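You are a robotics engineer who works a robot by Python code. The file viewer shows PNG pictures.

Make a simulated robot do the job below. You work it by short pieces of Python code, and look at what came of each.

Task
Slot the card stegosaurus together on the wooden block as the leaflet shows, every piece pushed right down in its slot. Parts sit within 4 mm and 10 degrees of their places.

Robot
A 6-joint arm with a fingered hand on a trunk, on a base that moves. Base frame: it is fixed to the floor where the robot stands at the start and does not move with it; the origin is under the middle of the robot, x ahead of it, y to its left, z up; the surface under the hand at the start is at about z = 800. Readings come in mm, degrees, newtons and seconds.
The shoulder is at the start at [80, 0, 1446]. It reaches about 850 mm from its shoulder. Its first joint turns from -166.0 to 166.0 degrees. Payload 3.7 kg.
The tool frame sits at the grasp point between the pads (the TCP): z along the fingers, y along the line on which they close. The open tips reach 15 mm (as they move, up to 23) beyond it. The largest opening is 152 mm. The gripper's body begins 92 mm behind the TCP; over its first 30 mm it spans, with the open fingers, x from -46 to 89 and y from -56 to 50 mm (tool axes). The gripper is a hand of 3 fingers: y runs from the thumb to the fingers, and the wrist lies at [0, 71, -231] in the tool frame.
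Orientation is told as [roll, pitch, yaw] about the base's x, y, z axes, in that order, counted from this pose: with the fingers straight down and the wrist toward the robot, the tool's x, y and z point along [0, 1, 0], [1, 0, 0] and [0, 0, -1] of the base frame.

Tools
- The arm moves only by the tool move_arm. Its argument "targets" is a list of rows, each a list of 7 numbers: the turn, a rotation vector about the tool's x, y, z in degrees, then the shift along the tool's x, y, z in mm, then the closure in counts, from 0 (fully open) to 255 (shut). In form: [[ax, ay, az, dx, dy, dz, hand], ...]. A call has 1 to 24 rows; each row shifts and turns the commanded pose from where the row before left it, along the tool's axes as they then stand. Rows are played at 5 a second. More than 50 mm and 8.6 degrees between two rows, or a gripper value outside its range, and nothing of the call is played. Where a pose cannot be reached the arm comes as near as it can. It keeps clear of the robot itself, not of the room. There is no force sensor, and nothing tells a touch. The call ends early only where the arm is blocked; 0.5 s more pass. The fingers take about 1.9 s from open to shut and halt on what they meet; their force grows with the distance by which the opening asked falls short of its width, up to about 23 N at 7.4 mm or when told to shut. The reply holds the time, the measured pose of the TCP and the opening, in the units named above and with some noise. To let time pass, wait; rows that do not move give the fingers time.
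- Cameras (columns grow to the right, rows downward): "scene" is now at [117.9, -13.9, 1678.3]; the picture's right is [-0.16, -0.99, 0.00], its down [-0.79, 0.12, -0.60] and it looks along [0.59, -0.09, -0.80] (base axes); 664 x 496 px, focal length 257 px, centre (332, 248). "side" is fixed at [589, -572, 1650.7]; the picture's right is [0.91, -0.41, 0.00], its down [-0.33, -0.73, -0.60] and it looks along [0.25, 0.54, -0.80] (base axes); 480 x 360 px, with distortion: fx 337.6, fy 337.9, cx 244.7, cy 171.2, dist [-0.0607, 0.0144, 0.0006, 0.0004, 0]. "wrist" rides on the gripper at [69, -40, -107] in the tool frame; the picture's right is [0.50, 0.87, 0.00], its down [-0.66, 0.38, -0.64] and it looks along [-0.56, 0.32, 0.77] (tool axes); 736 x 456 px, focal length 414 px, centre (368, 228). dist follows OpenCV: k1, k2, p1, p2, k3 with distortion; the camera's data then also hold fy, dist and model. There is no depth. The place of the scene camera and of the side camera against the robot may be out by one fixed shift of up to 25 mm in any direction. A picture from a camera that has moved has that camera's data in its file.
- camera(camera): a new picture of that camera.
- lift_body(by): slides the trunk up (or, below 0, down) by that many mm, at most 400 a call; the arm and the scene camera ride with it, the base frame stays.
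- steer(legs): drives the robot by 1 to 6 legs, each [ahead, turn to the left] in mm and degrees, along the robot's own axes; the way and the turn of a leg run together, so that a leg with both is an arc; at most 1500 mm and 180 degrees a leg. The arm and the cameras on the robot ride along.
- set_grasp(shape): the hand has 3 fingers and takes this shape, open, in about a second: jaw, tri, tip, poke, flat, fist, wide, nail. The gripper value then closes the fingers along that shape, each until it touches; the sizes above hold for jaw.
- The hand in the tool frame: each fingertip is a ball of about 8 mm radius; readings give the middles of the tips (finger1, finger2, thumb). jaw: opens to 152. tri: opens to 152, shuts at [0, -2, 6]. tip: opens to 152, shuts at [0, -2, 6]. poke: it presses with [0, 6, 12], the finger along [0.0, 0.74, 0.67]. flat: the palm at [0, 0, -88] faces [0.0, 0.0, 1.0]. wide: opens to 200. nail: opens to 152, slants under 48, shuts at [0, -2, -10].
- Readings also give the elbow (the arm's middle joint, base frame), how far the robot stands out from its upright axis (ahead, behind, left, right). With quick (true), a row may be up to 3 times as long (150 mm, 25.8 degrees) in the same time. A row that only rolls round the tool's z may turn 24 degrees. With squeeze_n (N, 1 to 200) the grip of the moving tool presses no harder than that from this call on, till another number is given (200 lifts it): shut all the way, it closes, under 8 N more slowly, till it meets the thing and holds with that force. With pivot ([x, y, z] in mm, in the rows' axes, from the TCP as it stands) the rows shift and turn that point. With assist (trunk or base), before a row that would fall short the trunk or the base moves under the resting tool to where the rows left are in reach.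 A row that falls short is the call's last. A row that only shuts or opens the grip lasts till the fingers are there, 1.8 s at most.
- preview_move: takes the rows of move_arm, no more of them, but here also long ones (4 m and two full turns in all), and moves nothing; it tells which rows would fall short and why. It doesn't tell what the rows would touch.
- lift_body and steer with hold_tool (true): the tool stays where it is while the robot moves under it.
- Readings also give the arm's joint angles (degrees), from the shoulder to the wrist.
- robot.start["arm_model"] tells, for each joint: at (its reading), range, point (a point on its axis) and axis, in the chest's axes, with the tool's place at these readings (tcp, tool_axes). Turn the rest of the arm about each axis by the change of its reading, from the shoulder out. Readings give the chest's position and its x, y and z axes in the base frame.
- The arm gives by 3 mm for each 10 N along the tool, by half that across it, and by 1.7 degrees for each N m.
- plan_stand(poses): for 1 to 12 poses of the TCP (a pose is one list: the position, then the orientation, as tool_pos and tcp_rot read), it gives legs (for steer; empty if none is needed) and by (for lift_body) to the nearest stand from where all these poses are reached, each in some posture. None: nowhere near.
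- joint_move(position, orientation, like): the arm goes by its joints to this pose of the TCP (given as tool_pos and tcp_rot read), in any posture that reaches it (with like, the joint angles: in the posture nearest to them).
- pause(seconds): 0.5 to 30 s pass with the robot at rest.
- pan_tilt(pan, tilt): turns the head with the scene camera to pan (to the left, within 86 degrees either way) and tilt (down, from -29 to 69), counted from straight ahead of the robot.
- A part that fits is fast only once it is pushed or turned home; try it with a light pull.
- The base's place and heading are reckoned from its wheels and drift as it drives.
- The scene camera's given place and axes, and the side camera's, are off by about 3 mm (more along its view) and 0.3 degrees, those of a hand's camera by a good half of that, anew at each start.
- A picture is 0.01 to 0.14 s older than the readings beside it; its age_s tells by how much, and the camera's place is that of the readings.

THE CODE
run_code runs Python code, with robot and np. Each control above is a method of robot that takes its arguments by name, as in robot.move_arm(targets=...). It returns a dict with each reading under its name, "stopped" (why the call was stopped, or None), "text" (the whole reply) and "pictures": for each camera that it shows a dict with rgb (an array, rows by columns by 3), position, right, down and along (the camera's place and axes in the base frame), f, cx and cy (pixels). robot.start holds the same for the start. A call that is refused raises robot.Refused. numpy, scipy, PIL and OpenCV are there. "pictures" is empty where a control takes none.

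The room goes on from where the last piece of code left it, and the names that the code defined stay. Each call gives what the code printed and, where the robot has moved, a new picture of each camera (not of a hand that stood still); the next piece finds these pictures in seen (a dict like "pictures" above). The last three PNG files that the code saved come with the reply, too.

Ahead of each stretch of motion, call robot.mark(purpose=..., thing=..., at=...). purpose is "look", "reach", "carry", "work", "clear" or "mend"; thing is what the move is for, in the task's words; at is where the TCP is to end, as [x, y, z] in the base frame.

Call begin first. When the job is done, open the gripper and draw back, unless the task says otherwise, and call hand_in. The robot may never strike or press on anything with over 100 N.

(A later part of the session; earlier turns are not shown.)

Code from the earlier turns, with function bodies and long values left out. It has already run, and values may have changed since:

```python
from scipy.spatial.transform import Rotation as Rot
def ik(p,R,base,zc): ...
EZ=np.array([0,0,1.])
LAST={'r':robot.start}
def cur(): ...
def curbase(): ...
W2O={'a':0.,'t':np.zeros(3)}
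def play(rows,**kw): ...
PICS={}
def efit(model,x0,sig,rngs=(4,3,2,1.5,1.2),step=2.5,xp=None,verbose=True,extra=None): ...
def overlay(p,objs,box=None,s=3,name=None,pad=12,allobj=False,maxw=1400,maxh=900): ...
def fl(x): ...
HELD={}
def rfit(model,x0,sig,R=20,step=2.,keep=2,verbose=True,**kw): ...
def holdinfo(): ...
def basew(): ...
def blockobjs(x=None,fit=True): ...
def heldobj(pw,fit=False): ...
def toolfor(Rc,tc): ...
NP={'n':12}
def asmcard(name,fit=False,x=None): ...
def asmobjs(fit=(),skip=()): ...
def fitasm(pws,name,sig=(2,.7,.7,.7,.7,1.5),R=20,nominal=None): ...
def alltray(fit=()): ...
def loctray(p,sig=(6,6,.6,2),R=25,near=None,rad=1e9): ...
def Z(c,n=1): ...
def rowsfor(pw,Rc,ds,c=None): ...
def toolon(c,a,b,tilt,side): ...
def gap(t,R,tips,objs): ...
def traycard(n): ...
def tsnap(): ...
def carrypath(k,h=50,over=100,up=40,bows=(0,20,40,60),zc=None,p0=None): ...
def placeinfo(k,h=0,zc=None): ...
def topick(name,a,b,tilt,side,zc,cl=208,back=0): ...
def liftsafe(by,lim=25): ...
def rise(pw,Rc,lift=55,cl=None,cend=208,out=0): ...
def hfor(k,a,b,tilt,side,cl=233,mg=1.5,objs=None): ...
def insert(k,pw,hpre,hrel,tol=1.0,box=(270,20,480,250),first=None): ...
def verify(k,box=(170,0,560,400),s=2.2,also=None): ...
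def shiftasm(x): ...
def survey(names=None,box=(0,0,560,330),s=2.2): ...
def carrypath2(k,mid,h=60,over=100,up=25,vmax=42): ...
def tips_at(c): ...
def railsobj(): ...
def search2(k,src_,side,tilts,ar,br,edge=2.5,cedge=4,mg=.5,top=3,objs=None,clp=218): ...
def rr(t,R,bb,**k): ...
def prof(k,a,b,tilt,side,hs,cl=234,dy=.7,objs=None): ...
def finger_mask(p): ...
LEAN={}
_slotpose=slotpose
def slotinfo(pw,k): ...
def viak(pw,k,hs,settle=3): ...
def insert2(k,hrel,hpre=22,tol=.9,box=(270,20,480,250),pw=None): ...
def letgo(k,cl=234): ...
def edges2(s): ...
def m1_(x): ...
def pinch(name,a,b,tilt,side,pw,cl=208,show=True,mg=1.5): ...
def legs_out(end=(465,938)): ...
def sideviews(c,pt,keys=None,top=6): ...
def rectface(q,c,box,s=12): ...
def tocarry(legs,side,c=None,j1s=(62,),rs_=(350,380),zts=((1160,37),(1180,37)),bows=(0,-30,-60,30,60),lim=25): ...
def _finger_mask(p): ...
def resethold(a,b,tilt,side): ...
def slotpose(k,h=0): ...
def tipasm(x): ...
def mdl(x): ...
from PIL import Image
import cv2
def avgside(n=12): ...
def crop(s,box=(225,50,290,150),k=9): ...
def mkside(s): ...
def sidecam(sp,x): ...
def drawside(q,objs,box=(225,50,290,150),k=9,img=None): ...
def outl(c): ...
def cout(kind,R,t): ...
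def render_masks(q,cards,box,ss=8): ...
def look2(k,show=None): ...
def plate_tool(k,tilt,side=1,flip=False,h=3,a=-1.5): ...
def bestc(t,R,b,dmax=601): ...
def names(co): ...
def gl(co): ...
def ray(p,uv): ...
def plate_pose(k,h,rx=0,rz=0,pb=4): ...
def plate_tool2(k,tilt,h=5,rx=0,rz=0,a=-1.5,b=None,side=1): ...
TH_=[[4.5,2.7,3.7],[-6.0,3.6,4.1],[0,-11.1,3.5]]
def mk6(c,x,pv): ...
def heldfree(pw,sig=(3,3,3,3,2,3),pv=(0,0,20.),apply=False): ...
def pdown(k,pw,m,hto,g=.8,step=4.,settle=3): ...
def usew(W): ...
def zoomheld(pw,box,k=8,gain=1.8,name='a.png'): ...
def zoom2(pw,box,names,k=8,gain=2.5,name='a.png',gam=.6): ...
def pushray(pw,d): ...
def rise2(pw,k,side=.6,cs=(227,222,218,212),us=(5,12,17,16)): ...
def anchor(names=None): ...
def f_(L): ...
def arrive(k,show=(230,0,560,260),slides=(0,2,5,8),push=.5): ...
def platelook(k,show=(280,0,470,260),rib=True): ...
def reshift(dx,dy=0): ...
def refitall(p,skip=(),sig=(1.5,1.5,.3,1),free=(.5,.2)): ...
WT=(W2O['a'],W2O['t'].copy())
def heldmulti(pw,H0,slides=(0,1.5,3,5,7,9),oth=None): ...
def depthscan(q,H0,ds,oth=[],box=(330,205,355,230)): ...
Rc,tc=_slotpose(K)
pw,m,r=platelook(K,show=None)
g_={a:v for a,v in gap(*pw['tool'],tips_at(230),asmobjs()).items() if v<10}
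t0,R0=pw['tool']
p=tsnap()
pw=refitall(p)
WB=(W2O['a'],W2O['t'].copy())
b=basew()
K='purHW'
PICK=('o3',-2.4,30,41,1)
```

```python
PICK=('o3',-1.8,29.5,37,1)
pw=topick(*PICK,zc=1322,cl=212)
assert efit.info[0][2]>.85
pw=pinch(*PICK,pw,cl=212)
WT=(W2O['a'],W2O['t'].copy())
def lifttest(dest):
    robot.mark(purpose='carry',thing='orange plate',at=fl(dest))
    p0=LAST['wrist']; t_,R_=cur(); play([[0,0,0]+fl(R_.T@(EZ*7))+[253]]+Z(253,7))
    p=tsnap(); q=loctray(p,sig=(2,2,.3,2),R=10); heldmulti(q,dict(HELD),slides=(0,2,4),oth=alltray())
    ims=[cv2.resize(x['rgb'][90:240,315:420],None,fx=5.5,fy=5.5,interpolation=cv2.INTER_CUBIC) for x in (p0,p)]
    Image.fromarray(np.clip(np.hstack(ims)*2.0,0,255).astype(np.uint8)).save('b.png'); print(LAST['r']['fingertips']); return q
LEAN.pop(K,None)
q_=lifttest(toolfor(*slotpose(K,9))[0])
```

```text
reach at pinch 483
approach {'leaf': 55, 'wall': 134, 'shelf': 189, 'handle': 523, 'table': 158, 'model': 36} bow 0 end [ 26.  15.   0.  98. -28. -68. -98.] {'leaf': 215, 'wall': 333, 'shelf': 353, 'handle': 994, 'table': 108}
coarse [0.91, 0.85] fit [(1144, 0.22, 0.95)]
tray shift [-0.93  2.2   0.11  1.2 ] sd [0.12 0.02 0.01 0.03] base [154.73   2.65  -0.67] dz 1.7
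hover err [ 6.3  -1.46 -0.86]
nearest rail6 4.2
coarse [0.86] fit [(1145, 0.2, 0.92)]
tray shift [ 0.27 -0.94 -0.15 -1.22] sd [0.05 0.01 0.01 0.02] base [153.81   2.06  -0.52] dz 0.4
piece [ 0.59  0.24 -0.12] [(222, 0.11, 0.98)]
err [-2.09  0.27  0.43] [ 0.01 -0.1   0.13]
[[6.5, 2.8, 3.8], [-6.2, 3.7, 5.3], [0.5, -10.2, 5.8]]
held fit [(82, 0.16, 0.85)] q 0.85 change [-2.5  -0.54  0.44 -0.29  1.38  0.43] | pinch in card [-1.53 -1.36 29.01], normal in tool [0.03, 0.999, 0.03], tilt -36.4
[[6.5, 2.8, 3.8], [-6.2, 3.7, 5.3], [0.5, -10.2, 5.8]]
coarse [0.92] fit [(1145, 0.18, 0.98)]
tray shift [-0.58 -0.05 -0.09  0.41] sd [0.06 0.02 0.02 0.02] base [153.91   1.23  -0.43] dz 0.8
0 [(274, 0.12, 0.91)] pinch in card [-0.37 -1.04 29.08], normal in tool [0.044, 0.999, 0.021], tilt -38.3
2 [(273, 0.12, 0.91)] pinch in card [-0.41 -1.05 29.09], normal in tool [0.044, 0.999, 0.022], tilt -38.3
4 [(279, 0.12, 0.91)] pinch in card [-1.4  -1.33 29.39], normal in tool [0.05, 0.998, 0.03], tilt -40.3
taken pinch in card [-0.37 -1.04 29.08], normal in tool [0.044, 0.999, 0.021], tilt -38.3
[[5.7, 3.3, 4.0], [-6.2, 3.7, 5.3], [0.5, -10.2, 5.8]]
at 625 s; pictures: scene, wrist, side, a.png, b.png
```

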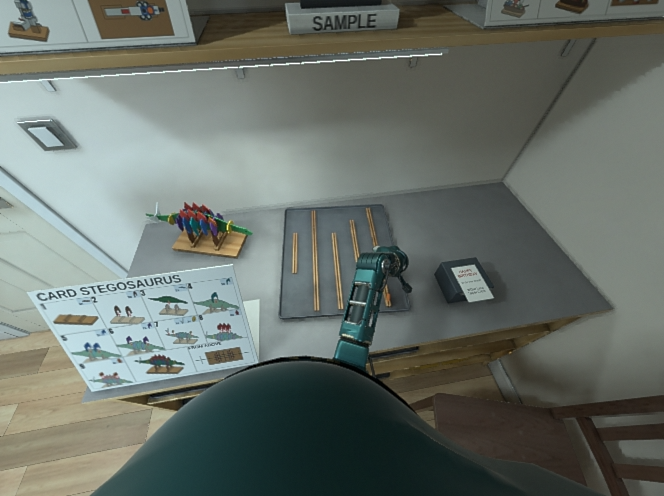

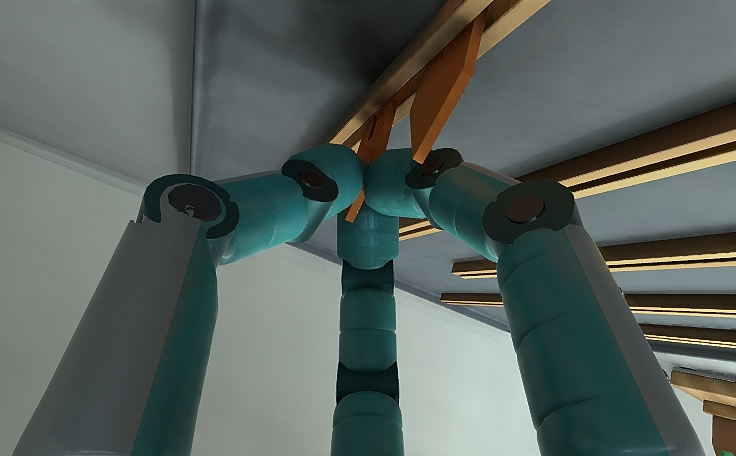

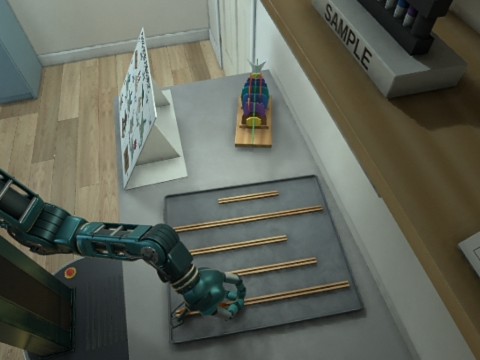

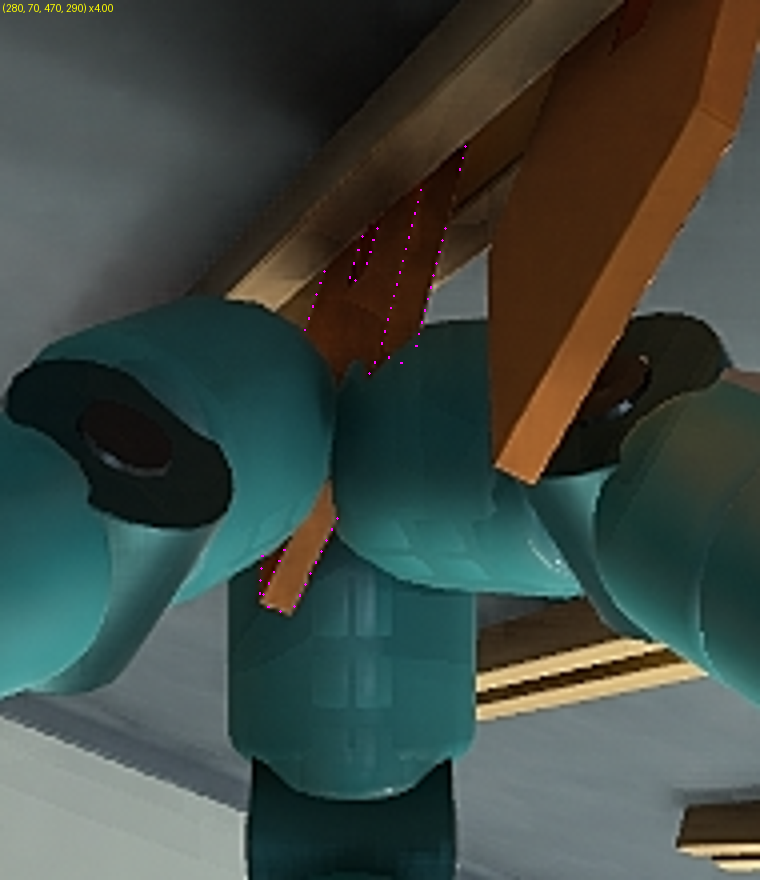

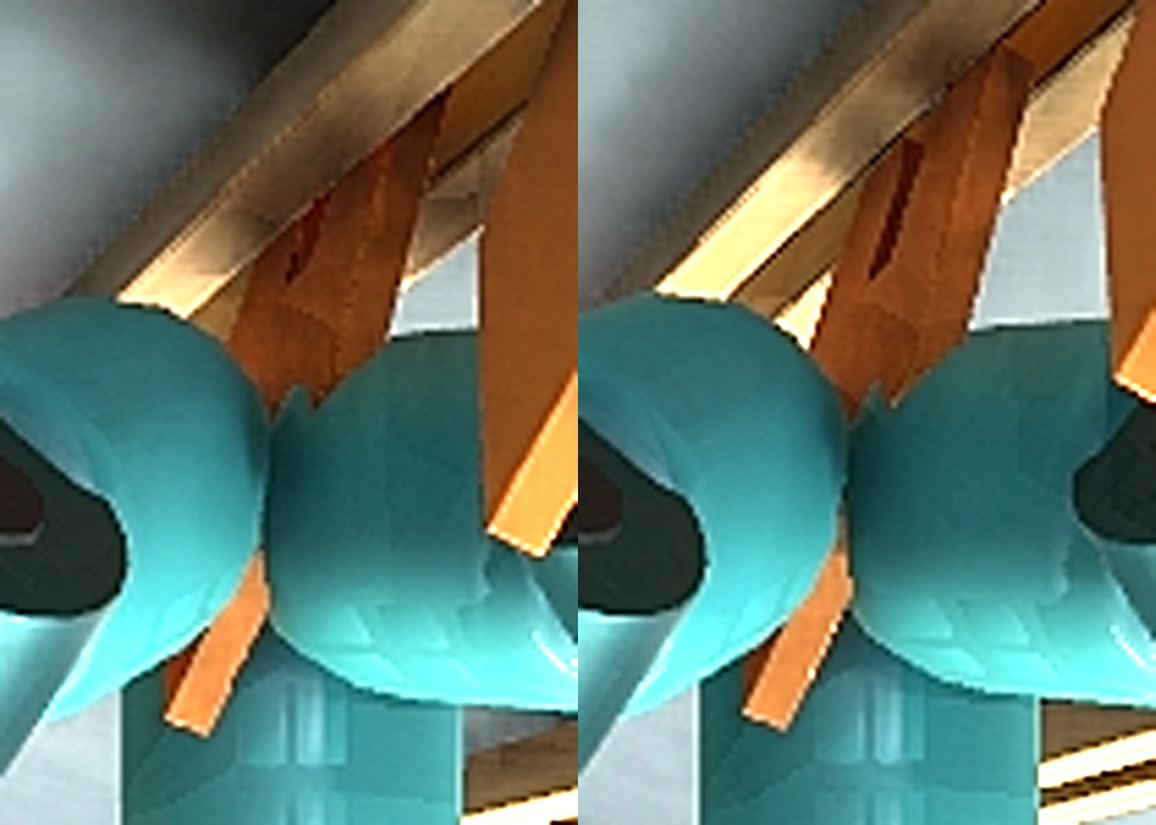

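```python
usew(WB)
for ln in ((0,0),(-1,0),(-2,0)):
    LEAN[K]=ln+(6,); 
    try: placeinfo(K,8.5)
    except Exception as e: print(e)
base,zc=curbase()
for rx in np.arange(1,-3.1,-.5):
    LEAN[K]=(rx,0,6); d_=ik(*toolfor(*slotpose(K,8)),base,zc)[1]
    if d_<600.5: break
print(LEAN[K]); placeinfo(K,8.5)
out=carrypath(K,h=42,over=90,up=45,bows=(20,40,60,80)); o_=max(out,key=lambda o:min(o[0],o[3]['model']+25)); assert o_[0]>30 and o_[3]['d']<603 and o_[3]['model']>12
r=play(o_[2]+Z(253,3)); print(r.get('stopped'))
pw,m,r=arrive(K,slides=(0,2,4),push=0); placeinfo(K,8.5)
zoom2(pw,(325,85,420,230),[],k=6,gain=1.6,name='b.png')
```

```text
h 8.5 reach 604 [ -16.   62.    0.   26.   -1.  -35. -127.] {'leaf': 50, 'wall': 101, 'shelf': 185, 'handle': 497, 'table': 182} open {'body': -0.4, 'purH': 3.4, 'blueHF': 10.8, 'blueHW': 4.7, 'purHF': 8.2} shut {'body': 4.6, 'purH': 6.0, 'blueHW': 6.1, 'purHF': 11.7}
h 8.5 reach 602 [ -16.   60.    0.   29.   -2.  -36. -126.] {'leaf': 44, 'wall': 102, 'shelf': 186, 'handle': 497, 'table': 182} open {'body': -0.6, 'purH': 3.2, 'blueHF': 10.2, 'blueHW': 5.0, 'purHF': 7.9} shut {'body': 4.3, 'purH': 5.9, 'blueHW': 6.2, 'purHF': 11.3}
h 8.5 reach 599 [ -16.   58.    0.   32.   -3.  -37. -126.] {'leaf': 39, 'wall': 103, 'shelf': 188, 'handle': 497, 'table': 181} open {'body': -0.9, 'purH': 3.1, 'blueHF': 9.6, 'blueHW': 5.4, 'purHF': 7.6} shut {'body': 4.0, 'purH': 5.8, 'blueHW': 6.4, 'purHF': 10.9}
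(np.float64(-2.0), 0, 6)
h 8.5 reach 599 [ -16.   58.    0.   32.   -3.  -37. -126.] {'leaf': 39, 'wall': 103, 'shelf': 188, 'handle': 497, 'table': 181} open {'body': -0.9, 'purH': 3.1, 'blueHF': 9.6, 'blueHW': 5.4, 'purHF': 7.6} shut {'body': 4.0, 'purH': 5.8, 'blueHW': 6.4, 'purHF': 10.9}
20 {'leaf': 42, 'wall': 104, 'shelf': 110, 'handle': 496, 'table': 91, 'model': 20, 'held': 34, 'd': 589} 20
40 {'leaf': 42, 'wall': 104, 'shelf': 110, 'handle': 496, 'table': 90, 'model': 20, 'held': 34, 'd': 589} 20
60 {'leaf': 42, 'wall': 104, 'shelf': 110, 'handle': 496, 'table': 90, 'model': 20, 'held': 35, 'd': 589} 20
80 {'leaf': 42, 'wall': 104, 'shelf': 106, 'handle': 496, 'table': 89, 'model': 20, 'held': 35, 'd': 589} 20
None
block fit [(932, 0.33, 0.94)] shift [-1.41  0.43  0.56 -0.99  0.02 -0.08]
refit 15 [(871, 0.32, 0.96)] [ 0.14  0.18 -0.06  0.09 -0.03  0.09 -0.   -0.    0.17] body at [-0.72  1.19 53.5 ]
0 [(259, 0.1, 0.97)] pinch in card [ 0.7  -0.92 28.67], normal in tool [0.023, 0.999, -0.024], tilt -36.1
2 [(259, 0.1, 0.97)] pinch in card [ 0.63 -0.94 28.7 ], normal in tool [0.023, 0.999, -0.024], tilt -36.1
4 [(235, 0.13, 0.8)] pinch in card [-1.47 -1.63 30.81], normal in tool [0.061, 0.998, 0.006], tilt -45.6
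taken pinch in card [ 0.7  -0.92 28.67], normal in tool [0.023, 0.999, -0.024], tilt -36.1
coarse [0.9] fit [(252, 0.19, 0.9)]
purH change [-0.07 -0.29 -0.57  0.1  -0.07  0.14] sd [0.16 0.09 0.12 0.09 0.14 0.11] -> at [-60.35  -0.3   67.11] rot [-0.1  -1.36 -3.23] off [-0.7  -0.5   0.31]
purHW at slot (along,across,height) [-0.42  0.08 42.58] rot [ 2.87 -2.5   0.32]
h 8.5 reach 595 [ -18.   56.    0.   37.   -9.  -39. -123.] {'leaf': 30, 'wall': 105, 'shelf': 189, 'handle': 492, 'table': 184} open {'body': -1.7, 'purH': 2.0, 'blueHF': 7.4, 'blueHW': 4.5, 'purHF': 6.9} shut {'body': 2.7, 'purH': 3.9, 'blueHF': 11.4, 'blueHW': 5.4, 'purHF': 9.8}
at 630 s; pictures: scene, wrist, side, a.png, b.png
```

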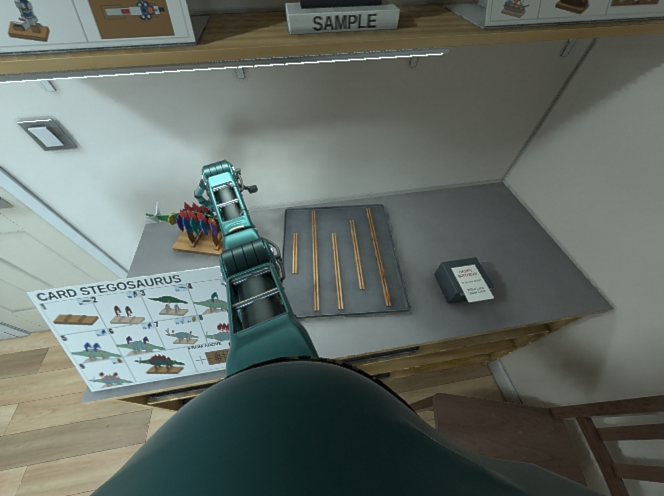

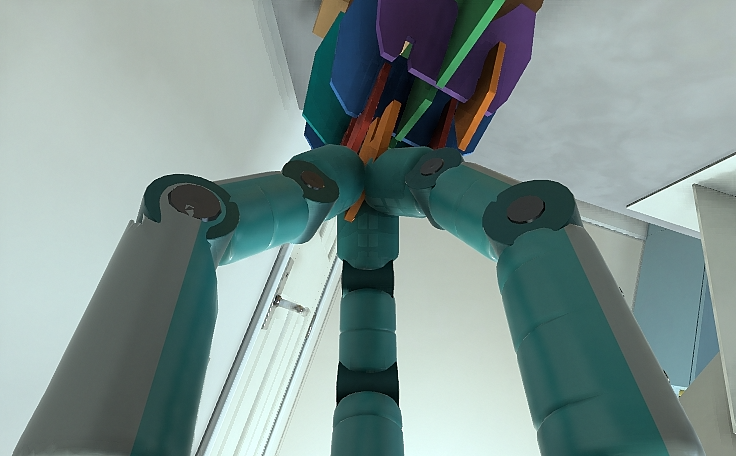

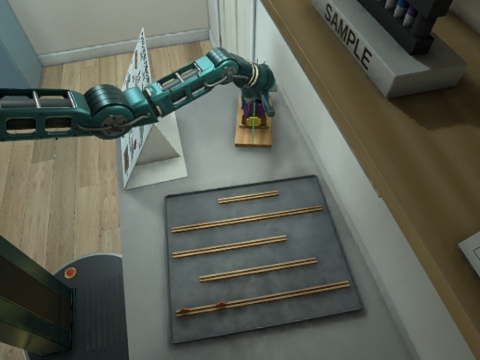

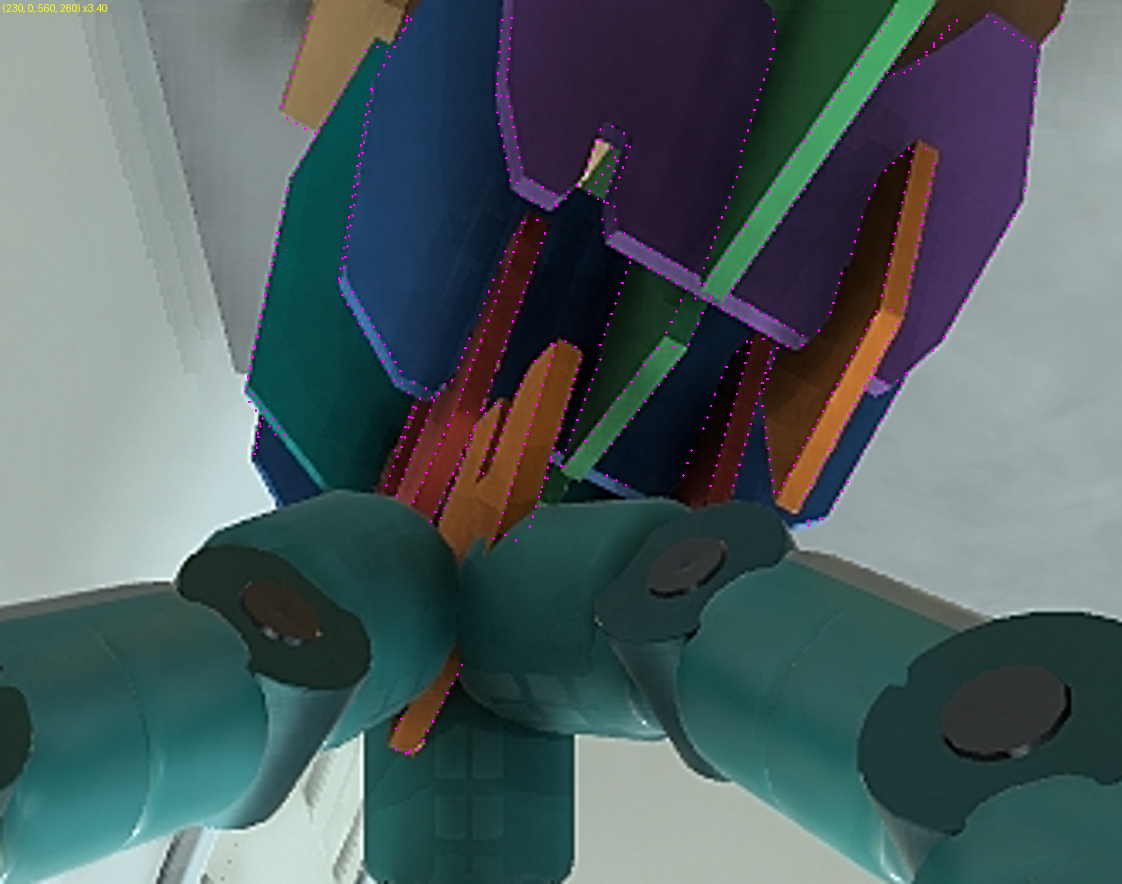

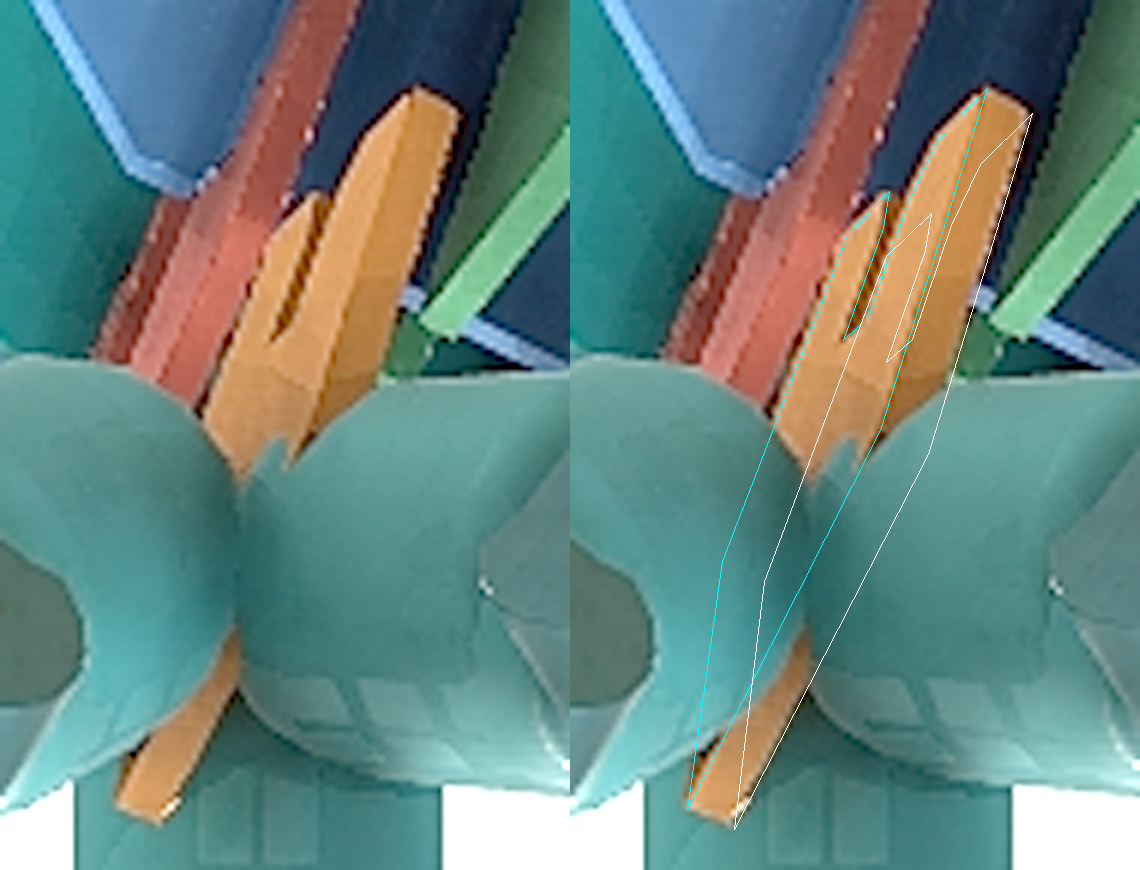

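```python
def freefit(pw,k,sig=(3,3,3,3,2,3)):
    c=asmcard(k); oth=blockobjs(fit=False)+asmobjs(skip=(k,))+([heldobj(pw)] if HELD.get('kind') else []); pv=np.array([0,0,11.])
    for i in range(2):
        x,sd=rfit(lambda x:[(pw,[mk6(c,x,pv)]+oth)],np.zeros(6),list(sig),R=5,step=1.,verbose=False); c=mk6(c,x,pv)
    Rc,tc=_slotpose(k); e=np.array([0,0,11.]); print(k,efit.info,'at slot',Rc.T@(c.w(e)-tc-Rc@e),'rot',Rot.from_matrix(Rc.T@c.R).as_rotvec(degrees=True),'sd',sd[3:]); return c
c_=freefit(pw,'purHF')
for i in range(NP['n']-8,NP['n']):
    p_=PICS.get('w%d'%i)
    if p_ is not None and 'pw' in p_ and abs(p_['state']['t']-613.2)<1.2 and p_['state']['fingertips'][2][1]<-14:
        H_=dict(HELD); HELD.clear(); print(i,p_['state']['t']); 
        try: freefit(p_['pw'],'purHF')
        finally: HELD.update(H_)
```

```text
purHF [(314, 0.1, 0.99)] at slot [-2.53 -1.26  1.67] rot [-0.55  0.94  3.33] sd [0.37 0.16 0.32]
238 613.3
purHF [(293, 0.07, 0.93)] at slot [-3.76 -0.63 -0.04] rot [-0.72  1.58  2.7 ] sd [0.28 0.07 0.09]
at 630 s; pictures: none, as the robot has not moved
```

```python
pushray(pw,2.9); HELD['push']=2.9; print(holdinfo())
base,zc=curbase()
for rx in np.arange(1,-3.1,-.5):
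    LEAN[K]=(rx,1.5,6); d_=ik(*toolfor(*slotpose(K,8)),base,zc)[1]
    if d_<601: break
print(LEAN[K]); placeinfo(K,8.5); m,r=slotinfo(pw,K)
viak(pw,K,[34,24])
pw,m,r=platelook(K)
if abs(m[0])<2 and abs(m[1])<1.4 and abs(r).max()<1.5:
    pdown(K,pw,m,13.3,g=.7); pw,m,r=platelook(K)
    print({a:v for a,v in gap(*pw['tool'],tips_at(230),asmobjs()).items() if v<12})
```

```text
pinch in card [-1.8  -1.57 29.99], normal in tool [0.023, 0.999, -0.024], tilt -36.1
(np.float64(0.0), 1.5, 6)
h 8.5 reach 600 [ -17.   59.    0.   32.   -5.  -38. -127.] {'leaf': 40, 'wall': 102, 'shelf': 183, 'handle': 496, 'table': 185} open {'body': 1.4, 'purH': 5.2, 'blueHF': 11.0, 'blueHW': 5.7, 'purHF': 9.7} shut {'body': 5.2, 'purH': 6.2, 'blueHW': 7.5}
purHW at slot (along,across,height) [ 2.13  0.76 41.39] rot [ 0.84 -2.5  -1.13]
refit 68 [(831, 0.25, 0.91)] [ 0.52 -1.55 -0.02  0.26  0.26  0.18  0.25  0.41  0.25] body at [-0.47  1.68 53.51]
hold [(265, 0.1, 0.96)] [ 0.11  0.04 -0.18  0.04  0.06 -0.12]
coarse [0.9] fit [(310, 0.18, 0.94)]
purH change [-0.14 -0.18 -0.25  0.09 -0.11  0.05] sd [0.12 0.09 0.1  0.06 0.09 0.08] -> at [-60.21   0.04  67.16] rot [-0.25 -1.28 -3.48] off [-0.56 -0.16  0.36]
purHW at slot (along,across,height) [ 0.12 -0.51 25.83] rot [ 0.04 -0.32  0.4 ]
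refit 83 [(818, 0.29, 0.87)] [ 0.81  0.64  0.27  0.42  0.33  0.23 -0.23  0.23 -0.04] body at [-0.7   1.89 53.51]
hold [(239, 0.11, 0.97)] [ 0.37  0.23 -0.24 -0.08  0.13  0.05]
coarse [0.84] fit [(232, 0.19, 0.93)]
purH change [ 0.09  0.83  0.35 -0.31 -0.17 -0.44] sd [0.13 0.09 0.12 0.06 0.09 0.08] -> at [-60.59   0.58  66.71] rot [-0.13 -0.49 -3.13] off [-0.94  0.38 -0.09]
purHW at slot (along,across,height) [ 0.45 -0.32 13.72] rot [-0.79 -0.41 -0.1 ]
{'body': 5.3, 'purH': 8.7, 'blueHW': 7.1, 'purHF': 11.4}
at 633 s; pictures: scene, wrist, side, a.png
```

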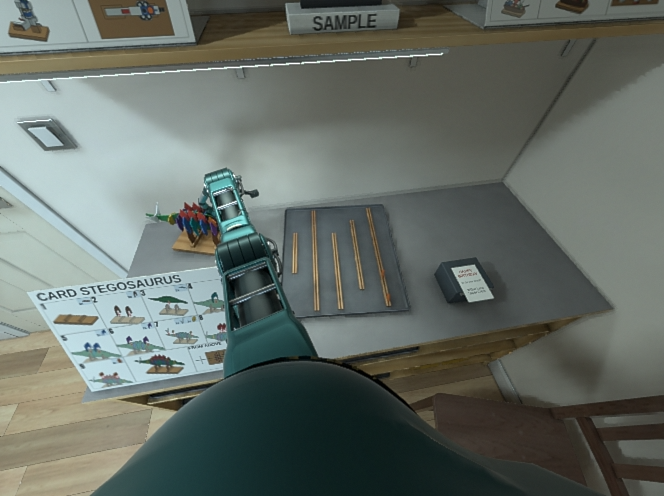

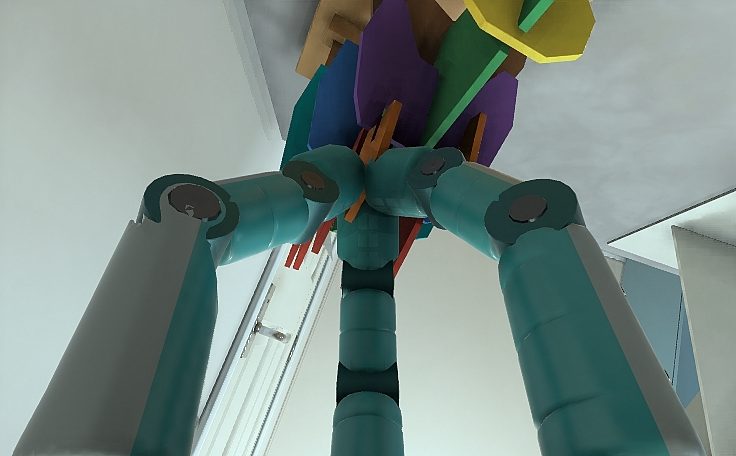

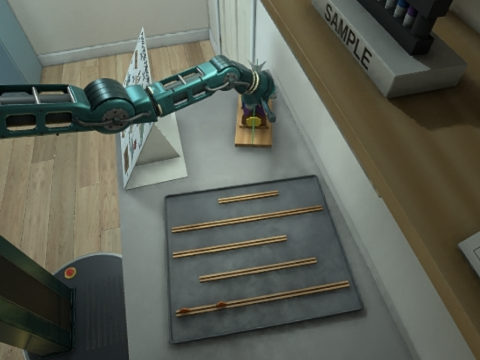

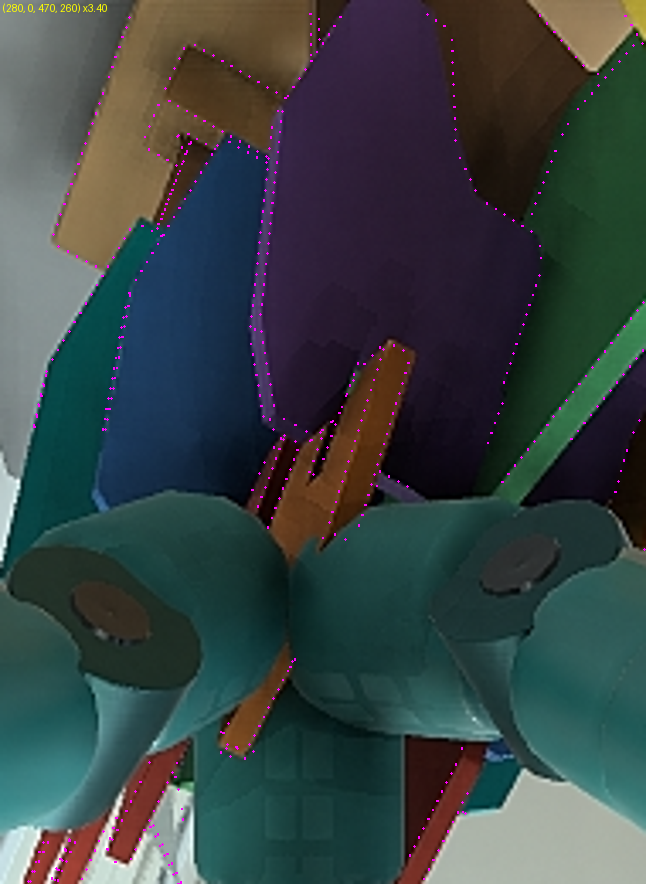

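```python
Rc,tc=_slotpose(K)
play(rowsfor(pw,Rc,[(.2,.15,-1.5),(0,0,-2.1),(0,0,-2.1)],c=253)+Z(253,3)); pw,m,r=platelook(K)
print({a:v for a,v in gap(*pw['tool'],tips_at(230),asmobjs()).items() if v<10})
```

```text
refit 86 [(856, 0.33, 0.8)] [-0.09 -1.99  0.22  1.41  0.39  0.12  0.22  0.1   0.07] body at [-0.48  2.02 53.51]
hold [(228, 0.11, 0.94)] [ 0.13 -0.48 -0.11  0.09  0.07  0.02]
coarse [0.78] fit [(237, 0.18, 0.9)]
purH change [-0.22 -1.13  3.24  0.24  0.12 -0.28] sd [0.16 0.09 0.12 0.05 0.07 0.09] -> at [-60.26   0.44  66.44] rot [-0.4  -1.55  0.12] off [-0.61  0.24 -0.36]
purHW at slot (along,across,height) [1.42 0.43 6.49] rot [ 0.24 -0.67 -3.62]
{'body': -2.3, 'purH': 2.4, 'blueHF': 8.1, 'blueHW': 4.3, 'purHF': 7.3}
at 635 s; pictures: scene, wrist, side, a.png
```

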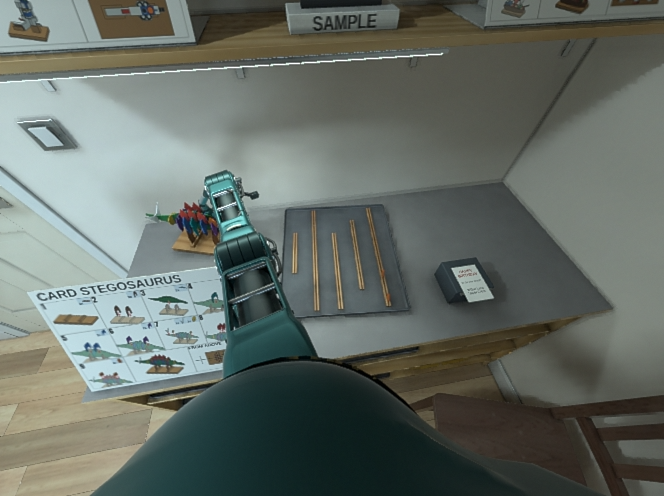

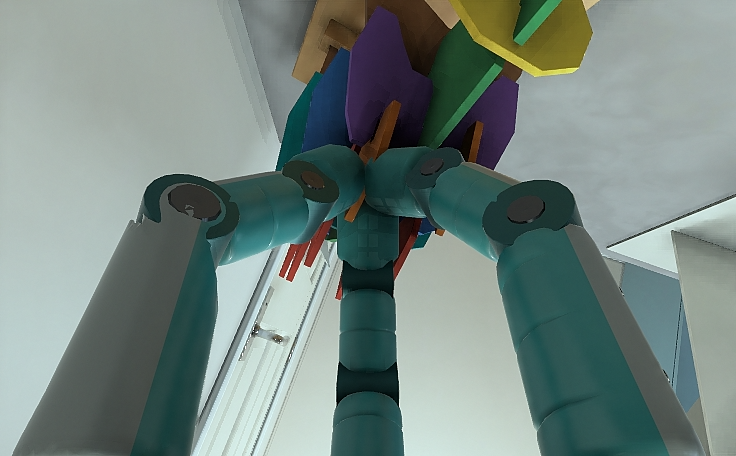

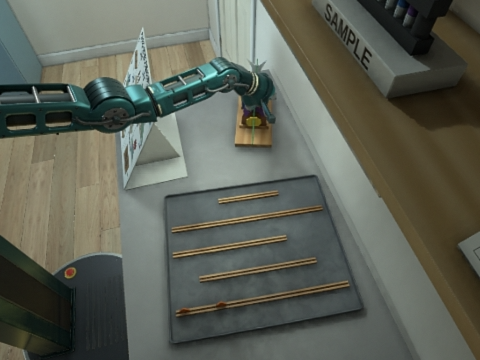

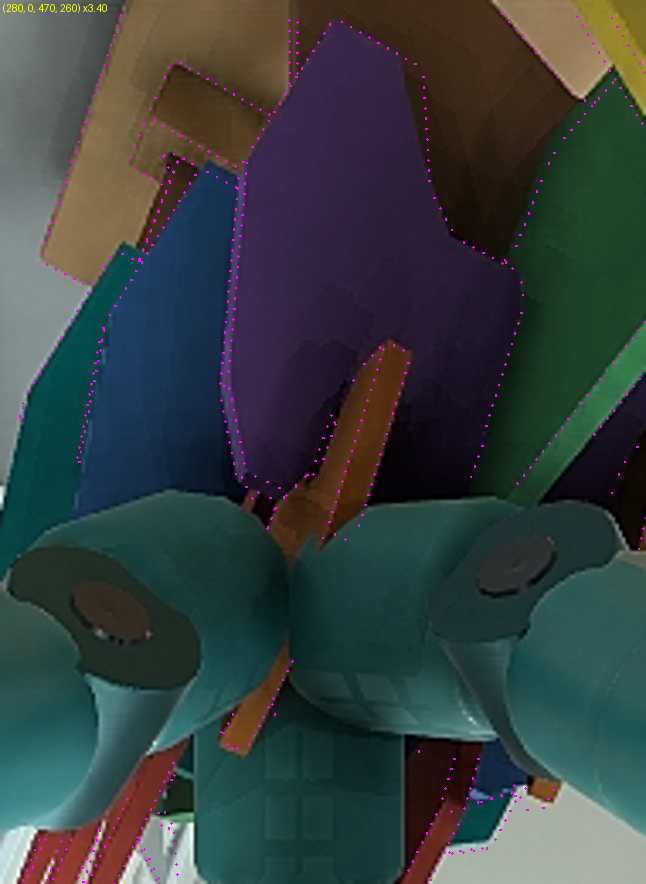

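```python
Rc,tc=_slotpose(K)
play(rowsfor(pw,Rc,[(-.3,-.5,2.6)],c=253)+Z(253,2))
pw,m,r=platelook(K,show=None); g_={a:v for a,v in gap(*pw['tool'],tips_at(231),asmobjs()).items() if v<10}; print(g_)
assert m[2]<10.5 and min(g_.values())>-.8
letgo(K,cl=231)
pw=verify(K,box=(250,0,560,300),s=3)
t0,R0=pw['tool']
for u in (0,5,10,20,30): print(u,{a:v for a,v in gap(t0+Rc@[0,0,u],R0,LAST['r']['fingertips'],asmobjs()).items() if v<8})
```

```text
refit 83 [(858, 0.26, 0.87)] [ 0.67  0.48 -0.12 -0.63  0.44  0.09 -0.37 -0.01  0.05] body at [-0.85  2.02 53.51]
hold [(219, 0.1, 0.96)] [ 0.03 -0.47 -0.38  0.06 -0.01  0.08]
coarse [0.86] fit [(234, 0.19, 0.93)]
purH change [-0.25 -0.48  0.15  0.21 -0.06 -0.14] sd [0.15 0.09 0.12 0.05 0.08 0.08] -> at [-60.69   0.22  66.3 ] rot [-0.65 -1.98  0.26] off [-1.04  0.02 -0.5 ]
purHW at slot (along,across,height) [ 0.79 -1.07  9.29] rot [ 0.75 -0.95 -3.69]
{'body': 0.8, 'purH': 4.8, 'blueHW': 4.4, 'purHF': 9.4}
open [[12.3, 7.6, 5.7], [-12.7, 7.1, 6.5], [-0.3, -14.8, 6.4]]
block fit [(916, 0.36, 0.83)] shift [ 0.2   0.6  -0.13 -0.53  0.32  0.12]
refit 85 [(920, 0.34, 0.83)] [ 0.1   0.12 -0.03 -0.14  0.34  0.05 -0.15 -0.02 -0.16] body at [-0.99  1.96 53.51]
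coarse [0.84] fit [(144, 0.16, 0.97)]
purHW change [ 1.93  0.54  1.04 -0.59 -0.16 -0.41] sd [0.16 0.72 0.2  0.39 0.09 0.3 ] -> at [-61.01 -14.82  97.38] rot [-0.2   1.21  1.28] off [-1.36  0.98 -0.32]
0 {'body': 2.0, 'purH': 6.0, 'blueHW': 4.4, 'purHW': 1.8}
5 {'body': 6.2, 'blueHW': 6.3, 'purHW': 3.0}
10 {'purHW': 5.3}
20 {}
30 {}
at 638 s; pictures: scene, wrist, side, a.png
```

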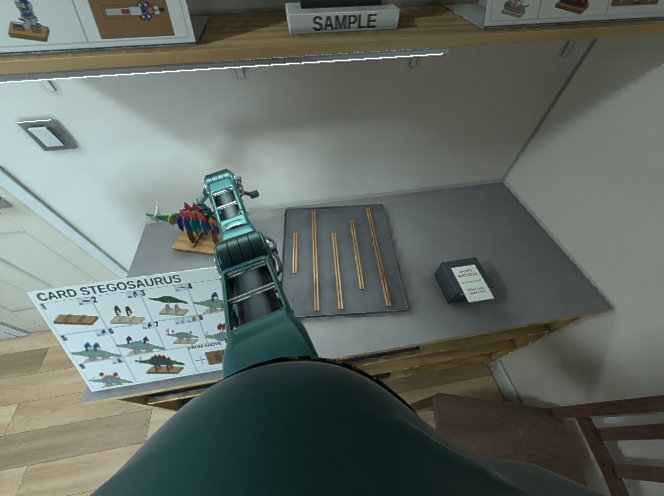

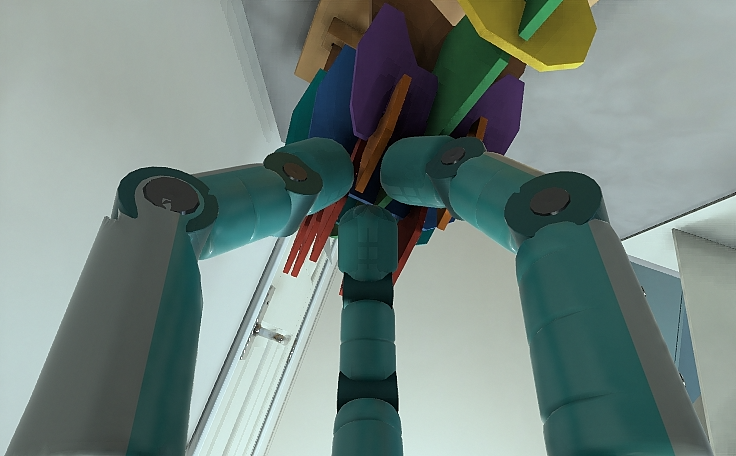

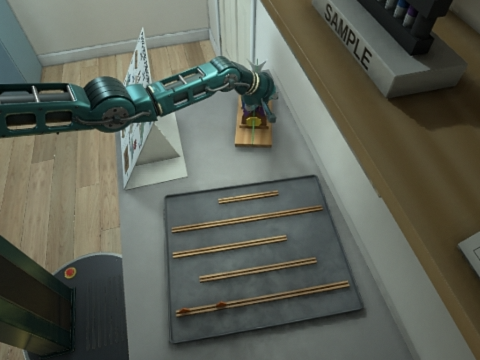

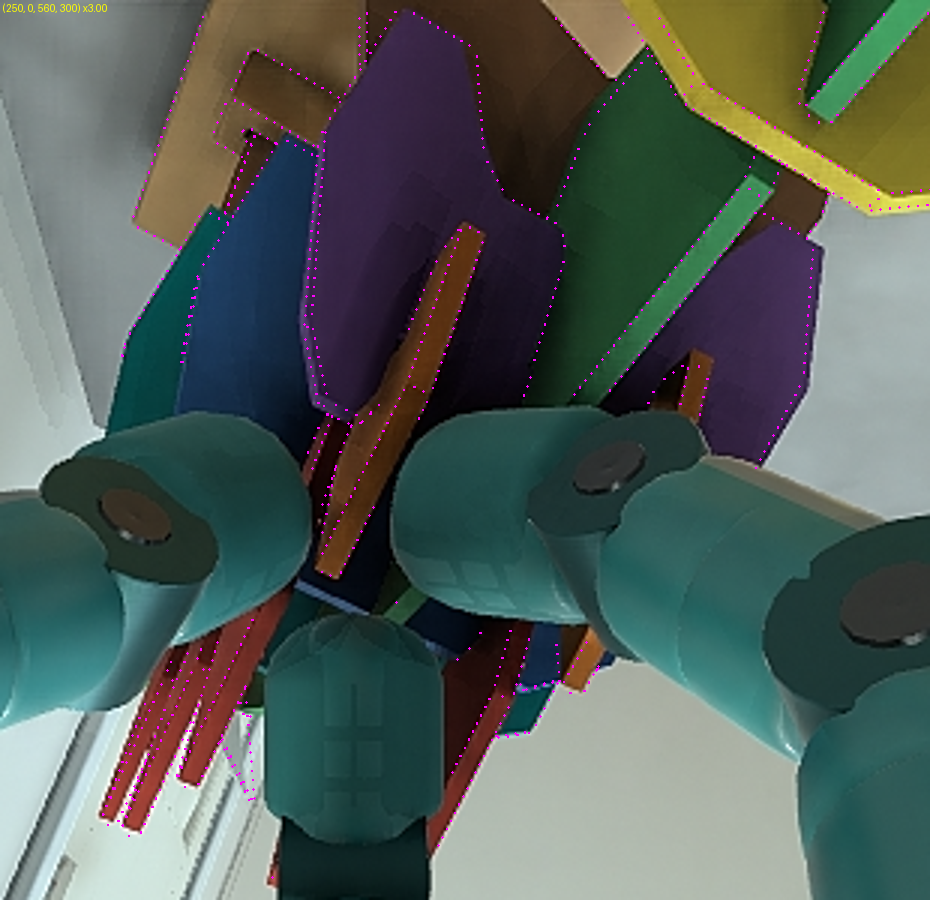

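```python
import inspect,time
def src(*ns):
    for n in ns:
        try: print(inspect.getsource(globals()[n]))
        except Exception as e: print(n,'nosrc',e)
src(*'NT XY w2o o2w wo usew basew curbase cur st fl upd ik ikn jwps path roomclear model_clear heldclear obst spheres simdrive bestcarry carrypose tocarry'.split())
```

```text
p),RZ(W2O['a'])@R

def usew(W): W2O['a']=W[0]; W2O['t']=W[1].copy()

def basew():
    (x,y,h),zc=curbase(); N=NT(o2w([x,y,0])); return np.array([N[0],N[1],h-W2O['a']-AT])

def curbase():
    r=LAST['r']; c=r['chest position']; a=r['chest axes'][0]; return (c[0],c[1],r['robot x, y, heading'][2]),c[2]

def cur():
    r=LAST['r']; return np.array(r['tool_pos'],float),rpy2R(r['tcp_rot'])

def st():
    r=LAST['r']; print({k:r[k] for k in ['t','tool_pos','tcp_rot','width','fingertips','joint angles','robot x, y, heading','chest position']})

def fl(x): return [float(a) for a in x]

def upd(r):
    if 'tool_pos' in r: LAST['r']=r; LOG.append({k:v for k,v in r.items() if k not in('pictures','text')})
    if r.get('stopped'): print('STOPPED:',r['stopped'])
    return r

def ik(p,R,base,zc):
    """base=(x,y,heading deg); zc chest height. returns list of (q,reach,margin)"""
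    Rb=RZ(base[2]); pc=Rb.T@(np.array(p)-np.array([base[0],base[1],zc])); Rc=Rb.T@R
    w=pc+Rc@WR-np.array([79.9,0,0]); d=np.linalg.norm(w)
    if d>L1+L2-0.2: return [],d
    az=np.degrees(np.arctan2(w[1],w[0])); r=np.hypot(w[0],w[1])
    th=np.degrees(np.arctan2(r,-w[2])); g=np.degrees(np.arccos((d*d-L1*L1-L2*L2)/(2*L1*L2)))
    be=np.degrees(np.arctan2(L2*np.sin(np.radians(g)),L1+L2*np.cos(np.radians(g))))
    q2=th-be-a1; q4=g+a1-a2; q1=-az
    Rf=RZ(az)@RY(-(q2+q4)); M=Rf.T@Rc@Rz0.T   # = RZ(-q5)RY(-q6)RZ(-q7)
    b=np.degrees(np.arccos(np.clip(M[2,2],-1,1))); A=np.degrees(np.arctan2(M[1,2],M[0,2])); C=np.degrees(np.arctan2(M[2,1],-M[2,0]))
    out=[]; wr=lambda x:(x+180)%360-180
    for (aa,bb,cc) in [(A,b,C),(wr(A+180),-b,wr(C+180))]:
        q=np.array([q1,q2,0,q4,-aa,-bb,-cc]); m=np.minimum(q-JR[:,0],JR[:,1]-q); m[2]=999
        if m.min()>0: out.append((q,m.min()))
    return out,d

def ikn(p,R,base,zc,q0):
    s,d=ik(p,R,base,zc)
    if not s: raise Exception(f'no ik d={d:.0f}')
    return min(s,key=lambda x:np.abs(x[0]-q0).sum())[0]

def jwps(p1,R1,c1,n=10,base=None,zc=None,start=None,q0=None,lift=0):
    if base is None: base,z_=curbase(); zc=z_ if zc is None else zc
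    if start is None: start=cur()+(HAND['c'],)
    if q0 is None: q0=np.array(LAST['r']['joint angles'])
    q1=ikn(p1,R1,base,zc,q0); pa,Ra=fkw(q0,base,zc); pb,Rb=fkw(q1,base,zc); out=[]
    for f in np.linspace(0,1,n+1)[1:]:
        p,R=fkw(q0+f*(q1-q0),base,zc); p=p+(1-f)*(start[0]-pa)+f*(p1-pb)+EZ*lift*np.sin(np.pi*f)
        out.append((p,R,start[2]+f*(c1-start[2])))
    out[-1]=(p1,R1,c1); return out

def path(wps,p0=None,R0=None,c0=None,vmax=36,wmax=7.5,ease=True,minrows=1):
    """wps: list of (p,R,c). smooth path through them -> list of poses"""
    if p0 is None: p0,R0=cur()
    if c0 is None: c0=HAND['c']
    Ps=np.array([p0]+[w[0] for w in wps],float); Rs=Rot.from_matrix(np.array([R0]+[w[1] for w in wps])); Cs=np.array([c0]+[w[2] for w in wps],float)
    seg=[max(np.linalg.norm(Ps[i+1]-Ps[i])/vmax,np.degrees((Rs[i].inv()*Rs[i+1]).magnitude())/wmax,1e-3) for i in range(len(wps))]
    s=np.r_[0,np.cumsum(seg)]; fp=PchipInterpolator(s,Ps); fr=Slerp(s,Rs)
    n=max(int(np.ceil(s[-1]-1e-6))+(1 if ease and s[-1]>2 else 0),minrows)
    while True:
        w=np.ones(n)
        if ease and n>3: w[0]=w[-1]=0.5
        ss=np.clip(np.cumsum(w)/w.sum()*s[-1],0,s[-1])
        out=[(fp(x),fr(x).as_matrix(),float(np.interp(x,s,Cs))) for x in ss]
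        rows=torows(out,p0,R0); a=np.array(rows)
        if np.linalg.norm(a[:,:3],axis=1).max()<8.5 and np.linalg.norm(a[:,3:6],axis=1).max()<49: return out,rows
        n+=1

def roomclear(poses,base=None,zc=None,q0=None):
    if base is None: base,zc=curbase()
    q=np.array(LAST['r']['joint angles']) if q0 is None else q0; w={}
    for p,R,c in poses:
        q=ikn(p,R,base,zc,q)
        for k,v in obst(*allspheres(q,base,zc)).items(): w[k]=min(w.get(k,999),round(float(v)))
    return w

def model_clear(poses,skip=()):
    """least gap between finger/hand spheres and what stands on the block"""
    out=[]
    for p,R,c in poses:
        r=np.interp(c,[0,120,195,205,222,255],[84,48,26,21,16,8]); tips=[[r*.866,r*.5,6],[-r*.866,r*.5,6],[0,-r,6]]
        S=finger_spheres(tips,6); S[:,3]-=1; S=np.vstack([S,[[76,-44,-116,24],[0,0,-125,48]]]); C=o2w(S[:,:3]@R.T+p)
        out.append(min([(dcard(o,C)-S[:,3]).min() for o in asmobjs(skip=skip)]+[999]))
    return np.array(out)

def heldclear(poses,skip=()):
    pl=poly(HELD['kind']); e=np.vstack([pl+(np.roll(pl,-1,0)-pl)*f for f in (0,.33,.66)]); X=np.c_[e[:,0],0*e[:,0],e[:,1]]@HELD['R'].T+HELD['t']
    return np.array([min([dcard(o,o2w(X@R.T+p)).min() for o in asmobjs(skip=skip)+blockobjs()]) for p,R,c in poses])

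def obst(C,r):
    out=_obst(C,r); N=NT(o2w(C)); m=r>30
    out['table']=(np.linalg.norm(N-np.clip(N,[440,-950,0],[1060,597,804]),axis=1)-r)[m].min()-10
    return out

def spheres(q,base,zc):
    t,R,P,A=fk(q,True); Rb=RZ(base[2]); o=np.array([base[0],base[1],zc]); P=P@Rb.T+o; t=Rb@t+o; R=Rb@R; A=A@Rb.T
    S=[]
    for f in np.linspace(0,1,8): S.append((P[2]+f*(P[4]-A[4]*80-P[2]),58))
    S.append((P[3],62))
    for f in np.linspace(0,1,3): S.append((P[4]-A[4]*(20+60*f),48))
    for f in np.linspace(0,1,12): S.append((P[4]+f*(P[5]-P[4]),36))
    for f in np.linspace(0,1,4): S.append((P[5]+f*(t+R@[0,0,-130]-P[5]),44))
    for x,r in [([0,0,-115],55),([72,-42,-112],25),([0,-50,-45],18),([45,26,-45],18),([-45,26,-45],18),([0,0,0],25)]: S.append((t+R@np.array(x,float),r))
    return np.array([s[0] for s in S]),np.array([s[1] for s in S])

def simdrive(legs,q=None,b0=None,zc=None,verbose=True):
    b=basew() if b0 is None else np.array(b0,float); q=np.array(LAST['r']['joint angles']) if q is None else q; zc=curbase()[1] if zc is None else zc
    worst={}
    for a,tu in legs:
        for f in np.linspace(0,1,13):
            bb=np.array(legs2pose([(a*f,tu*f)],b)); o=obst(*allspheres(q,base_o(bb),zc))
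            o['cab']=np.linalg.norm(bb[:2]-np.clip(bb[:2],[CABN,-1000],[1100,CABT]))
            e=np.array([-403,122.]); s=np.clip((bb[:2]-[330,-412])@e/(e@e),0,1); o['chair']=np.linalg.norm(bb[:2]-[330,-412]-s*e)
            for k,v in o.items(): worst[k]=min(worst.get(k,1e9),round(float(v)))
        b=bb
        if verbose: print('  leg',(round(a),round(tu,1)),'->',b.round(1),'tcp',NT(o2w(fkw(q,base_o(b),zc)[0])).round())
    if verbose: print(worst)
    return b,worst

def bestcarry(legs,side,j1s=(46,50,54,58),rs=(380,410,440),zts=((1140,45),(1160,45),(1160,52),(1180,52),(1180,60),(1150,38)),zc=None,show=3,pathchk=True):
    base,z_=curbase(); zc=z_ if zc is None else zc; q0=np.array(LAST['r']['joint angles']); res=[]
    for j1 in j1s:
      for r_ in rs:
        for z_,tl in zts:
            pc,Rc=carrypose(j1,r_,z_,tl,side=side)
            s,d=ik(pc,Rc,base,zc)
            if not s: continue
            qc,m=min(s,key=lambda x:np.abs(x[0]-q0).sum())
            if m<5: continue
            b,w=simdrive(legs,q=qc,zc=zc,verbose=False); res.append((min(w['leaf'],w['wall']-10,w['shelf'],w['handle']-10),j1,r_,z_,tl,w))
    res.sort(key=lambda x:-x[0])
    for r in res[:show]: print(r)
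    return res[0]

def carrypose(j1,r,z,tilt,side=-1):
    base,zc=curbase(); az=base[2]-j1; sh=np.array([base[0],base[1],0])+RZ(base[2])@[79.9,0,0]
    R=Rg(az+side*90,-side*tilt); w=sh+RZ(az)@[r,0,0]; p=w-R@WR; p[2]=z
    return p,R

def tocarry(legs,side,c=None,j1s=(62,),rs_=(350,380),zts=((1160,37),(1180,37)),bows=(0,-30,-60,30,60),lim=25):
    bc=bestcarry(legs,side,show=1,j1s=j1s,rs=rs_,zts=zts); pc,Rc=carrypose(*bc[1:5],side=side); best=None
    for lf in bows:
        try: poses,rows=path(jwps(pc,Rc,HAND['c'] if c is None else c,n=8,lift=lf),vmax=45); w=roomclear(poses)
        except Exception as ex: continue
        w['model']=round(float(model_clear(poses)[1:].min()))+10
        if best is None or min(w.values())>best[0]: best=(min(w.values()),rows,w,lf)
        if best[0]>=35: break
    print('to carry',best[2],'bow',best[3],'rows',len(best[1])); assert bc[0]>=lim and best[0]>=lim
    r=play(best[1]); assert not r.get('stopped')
at 638 s; pictures: none, as the robot has not moved
```

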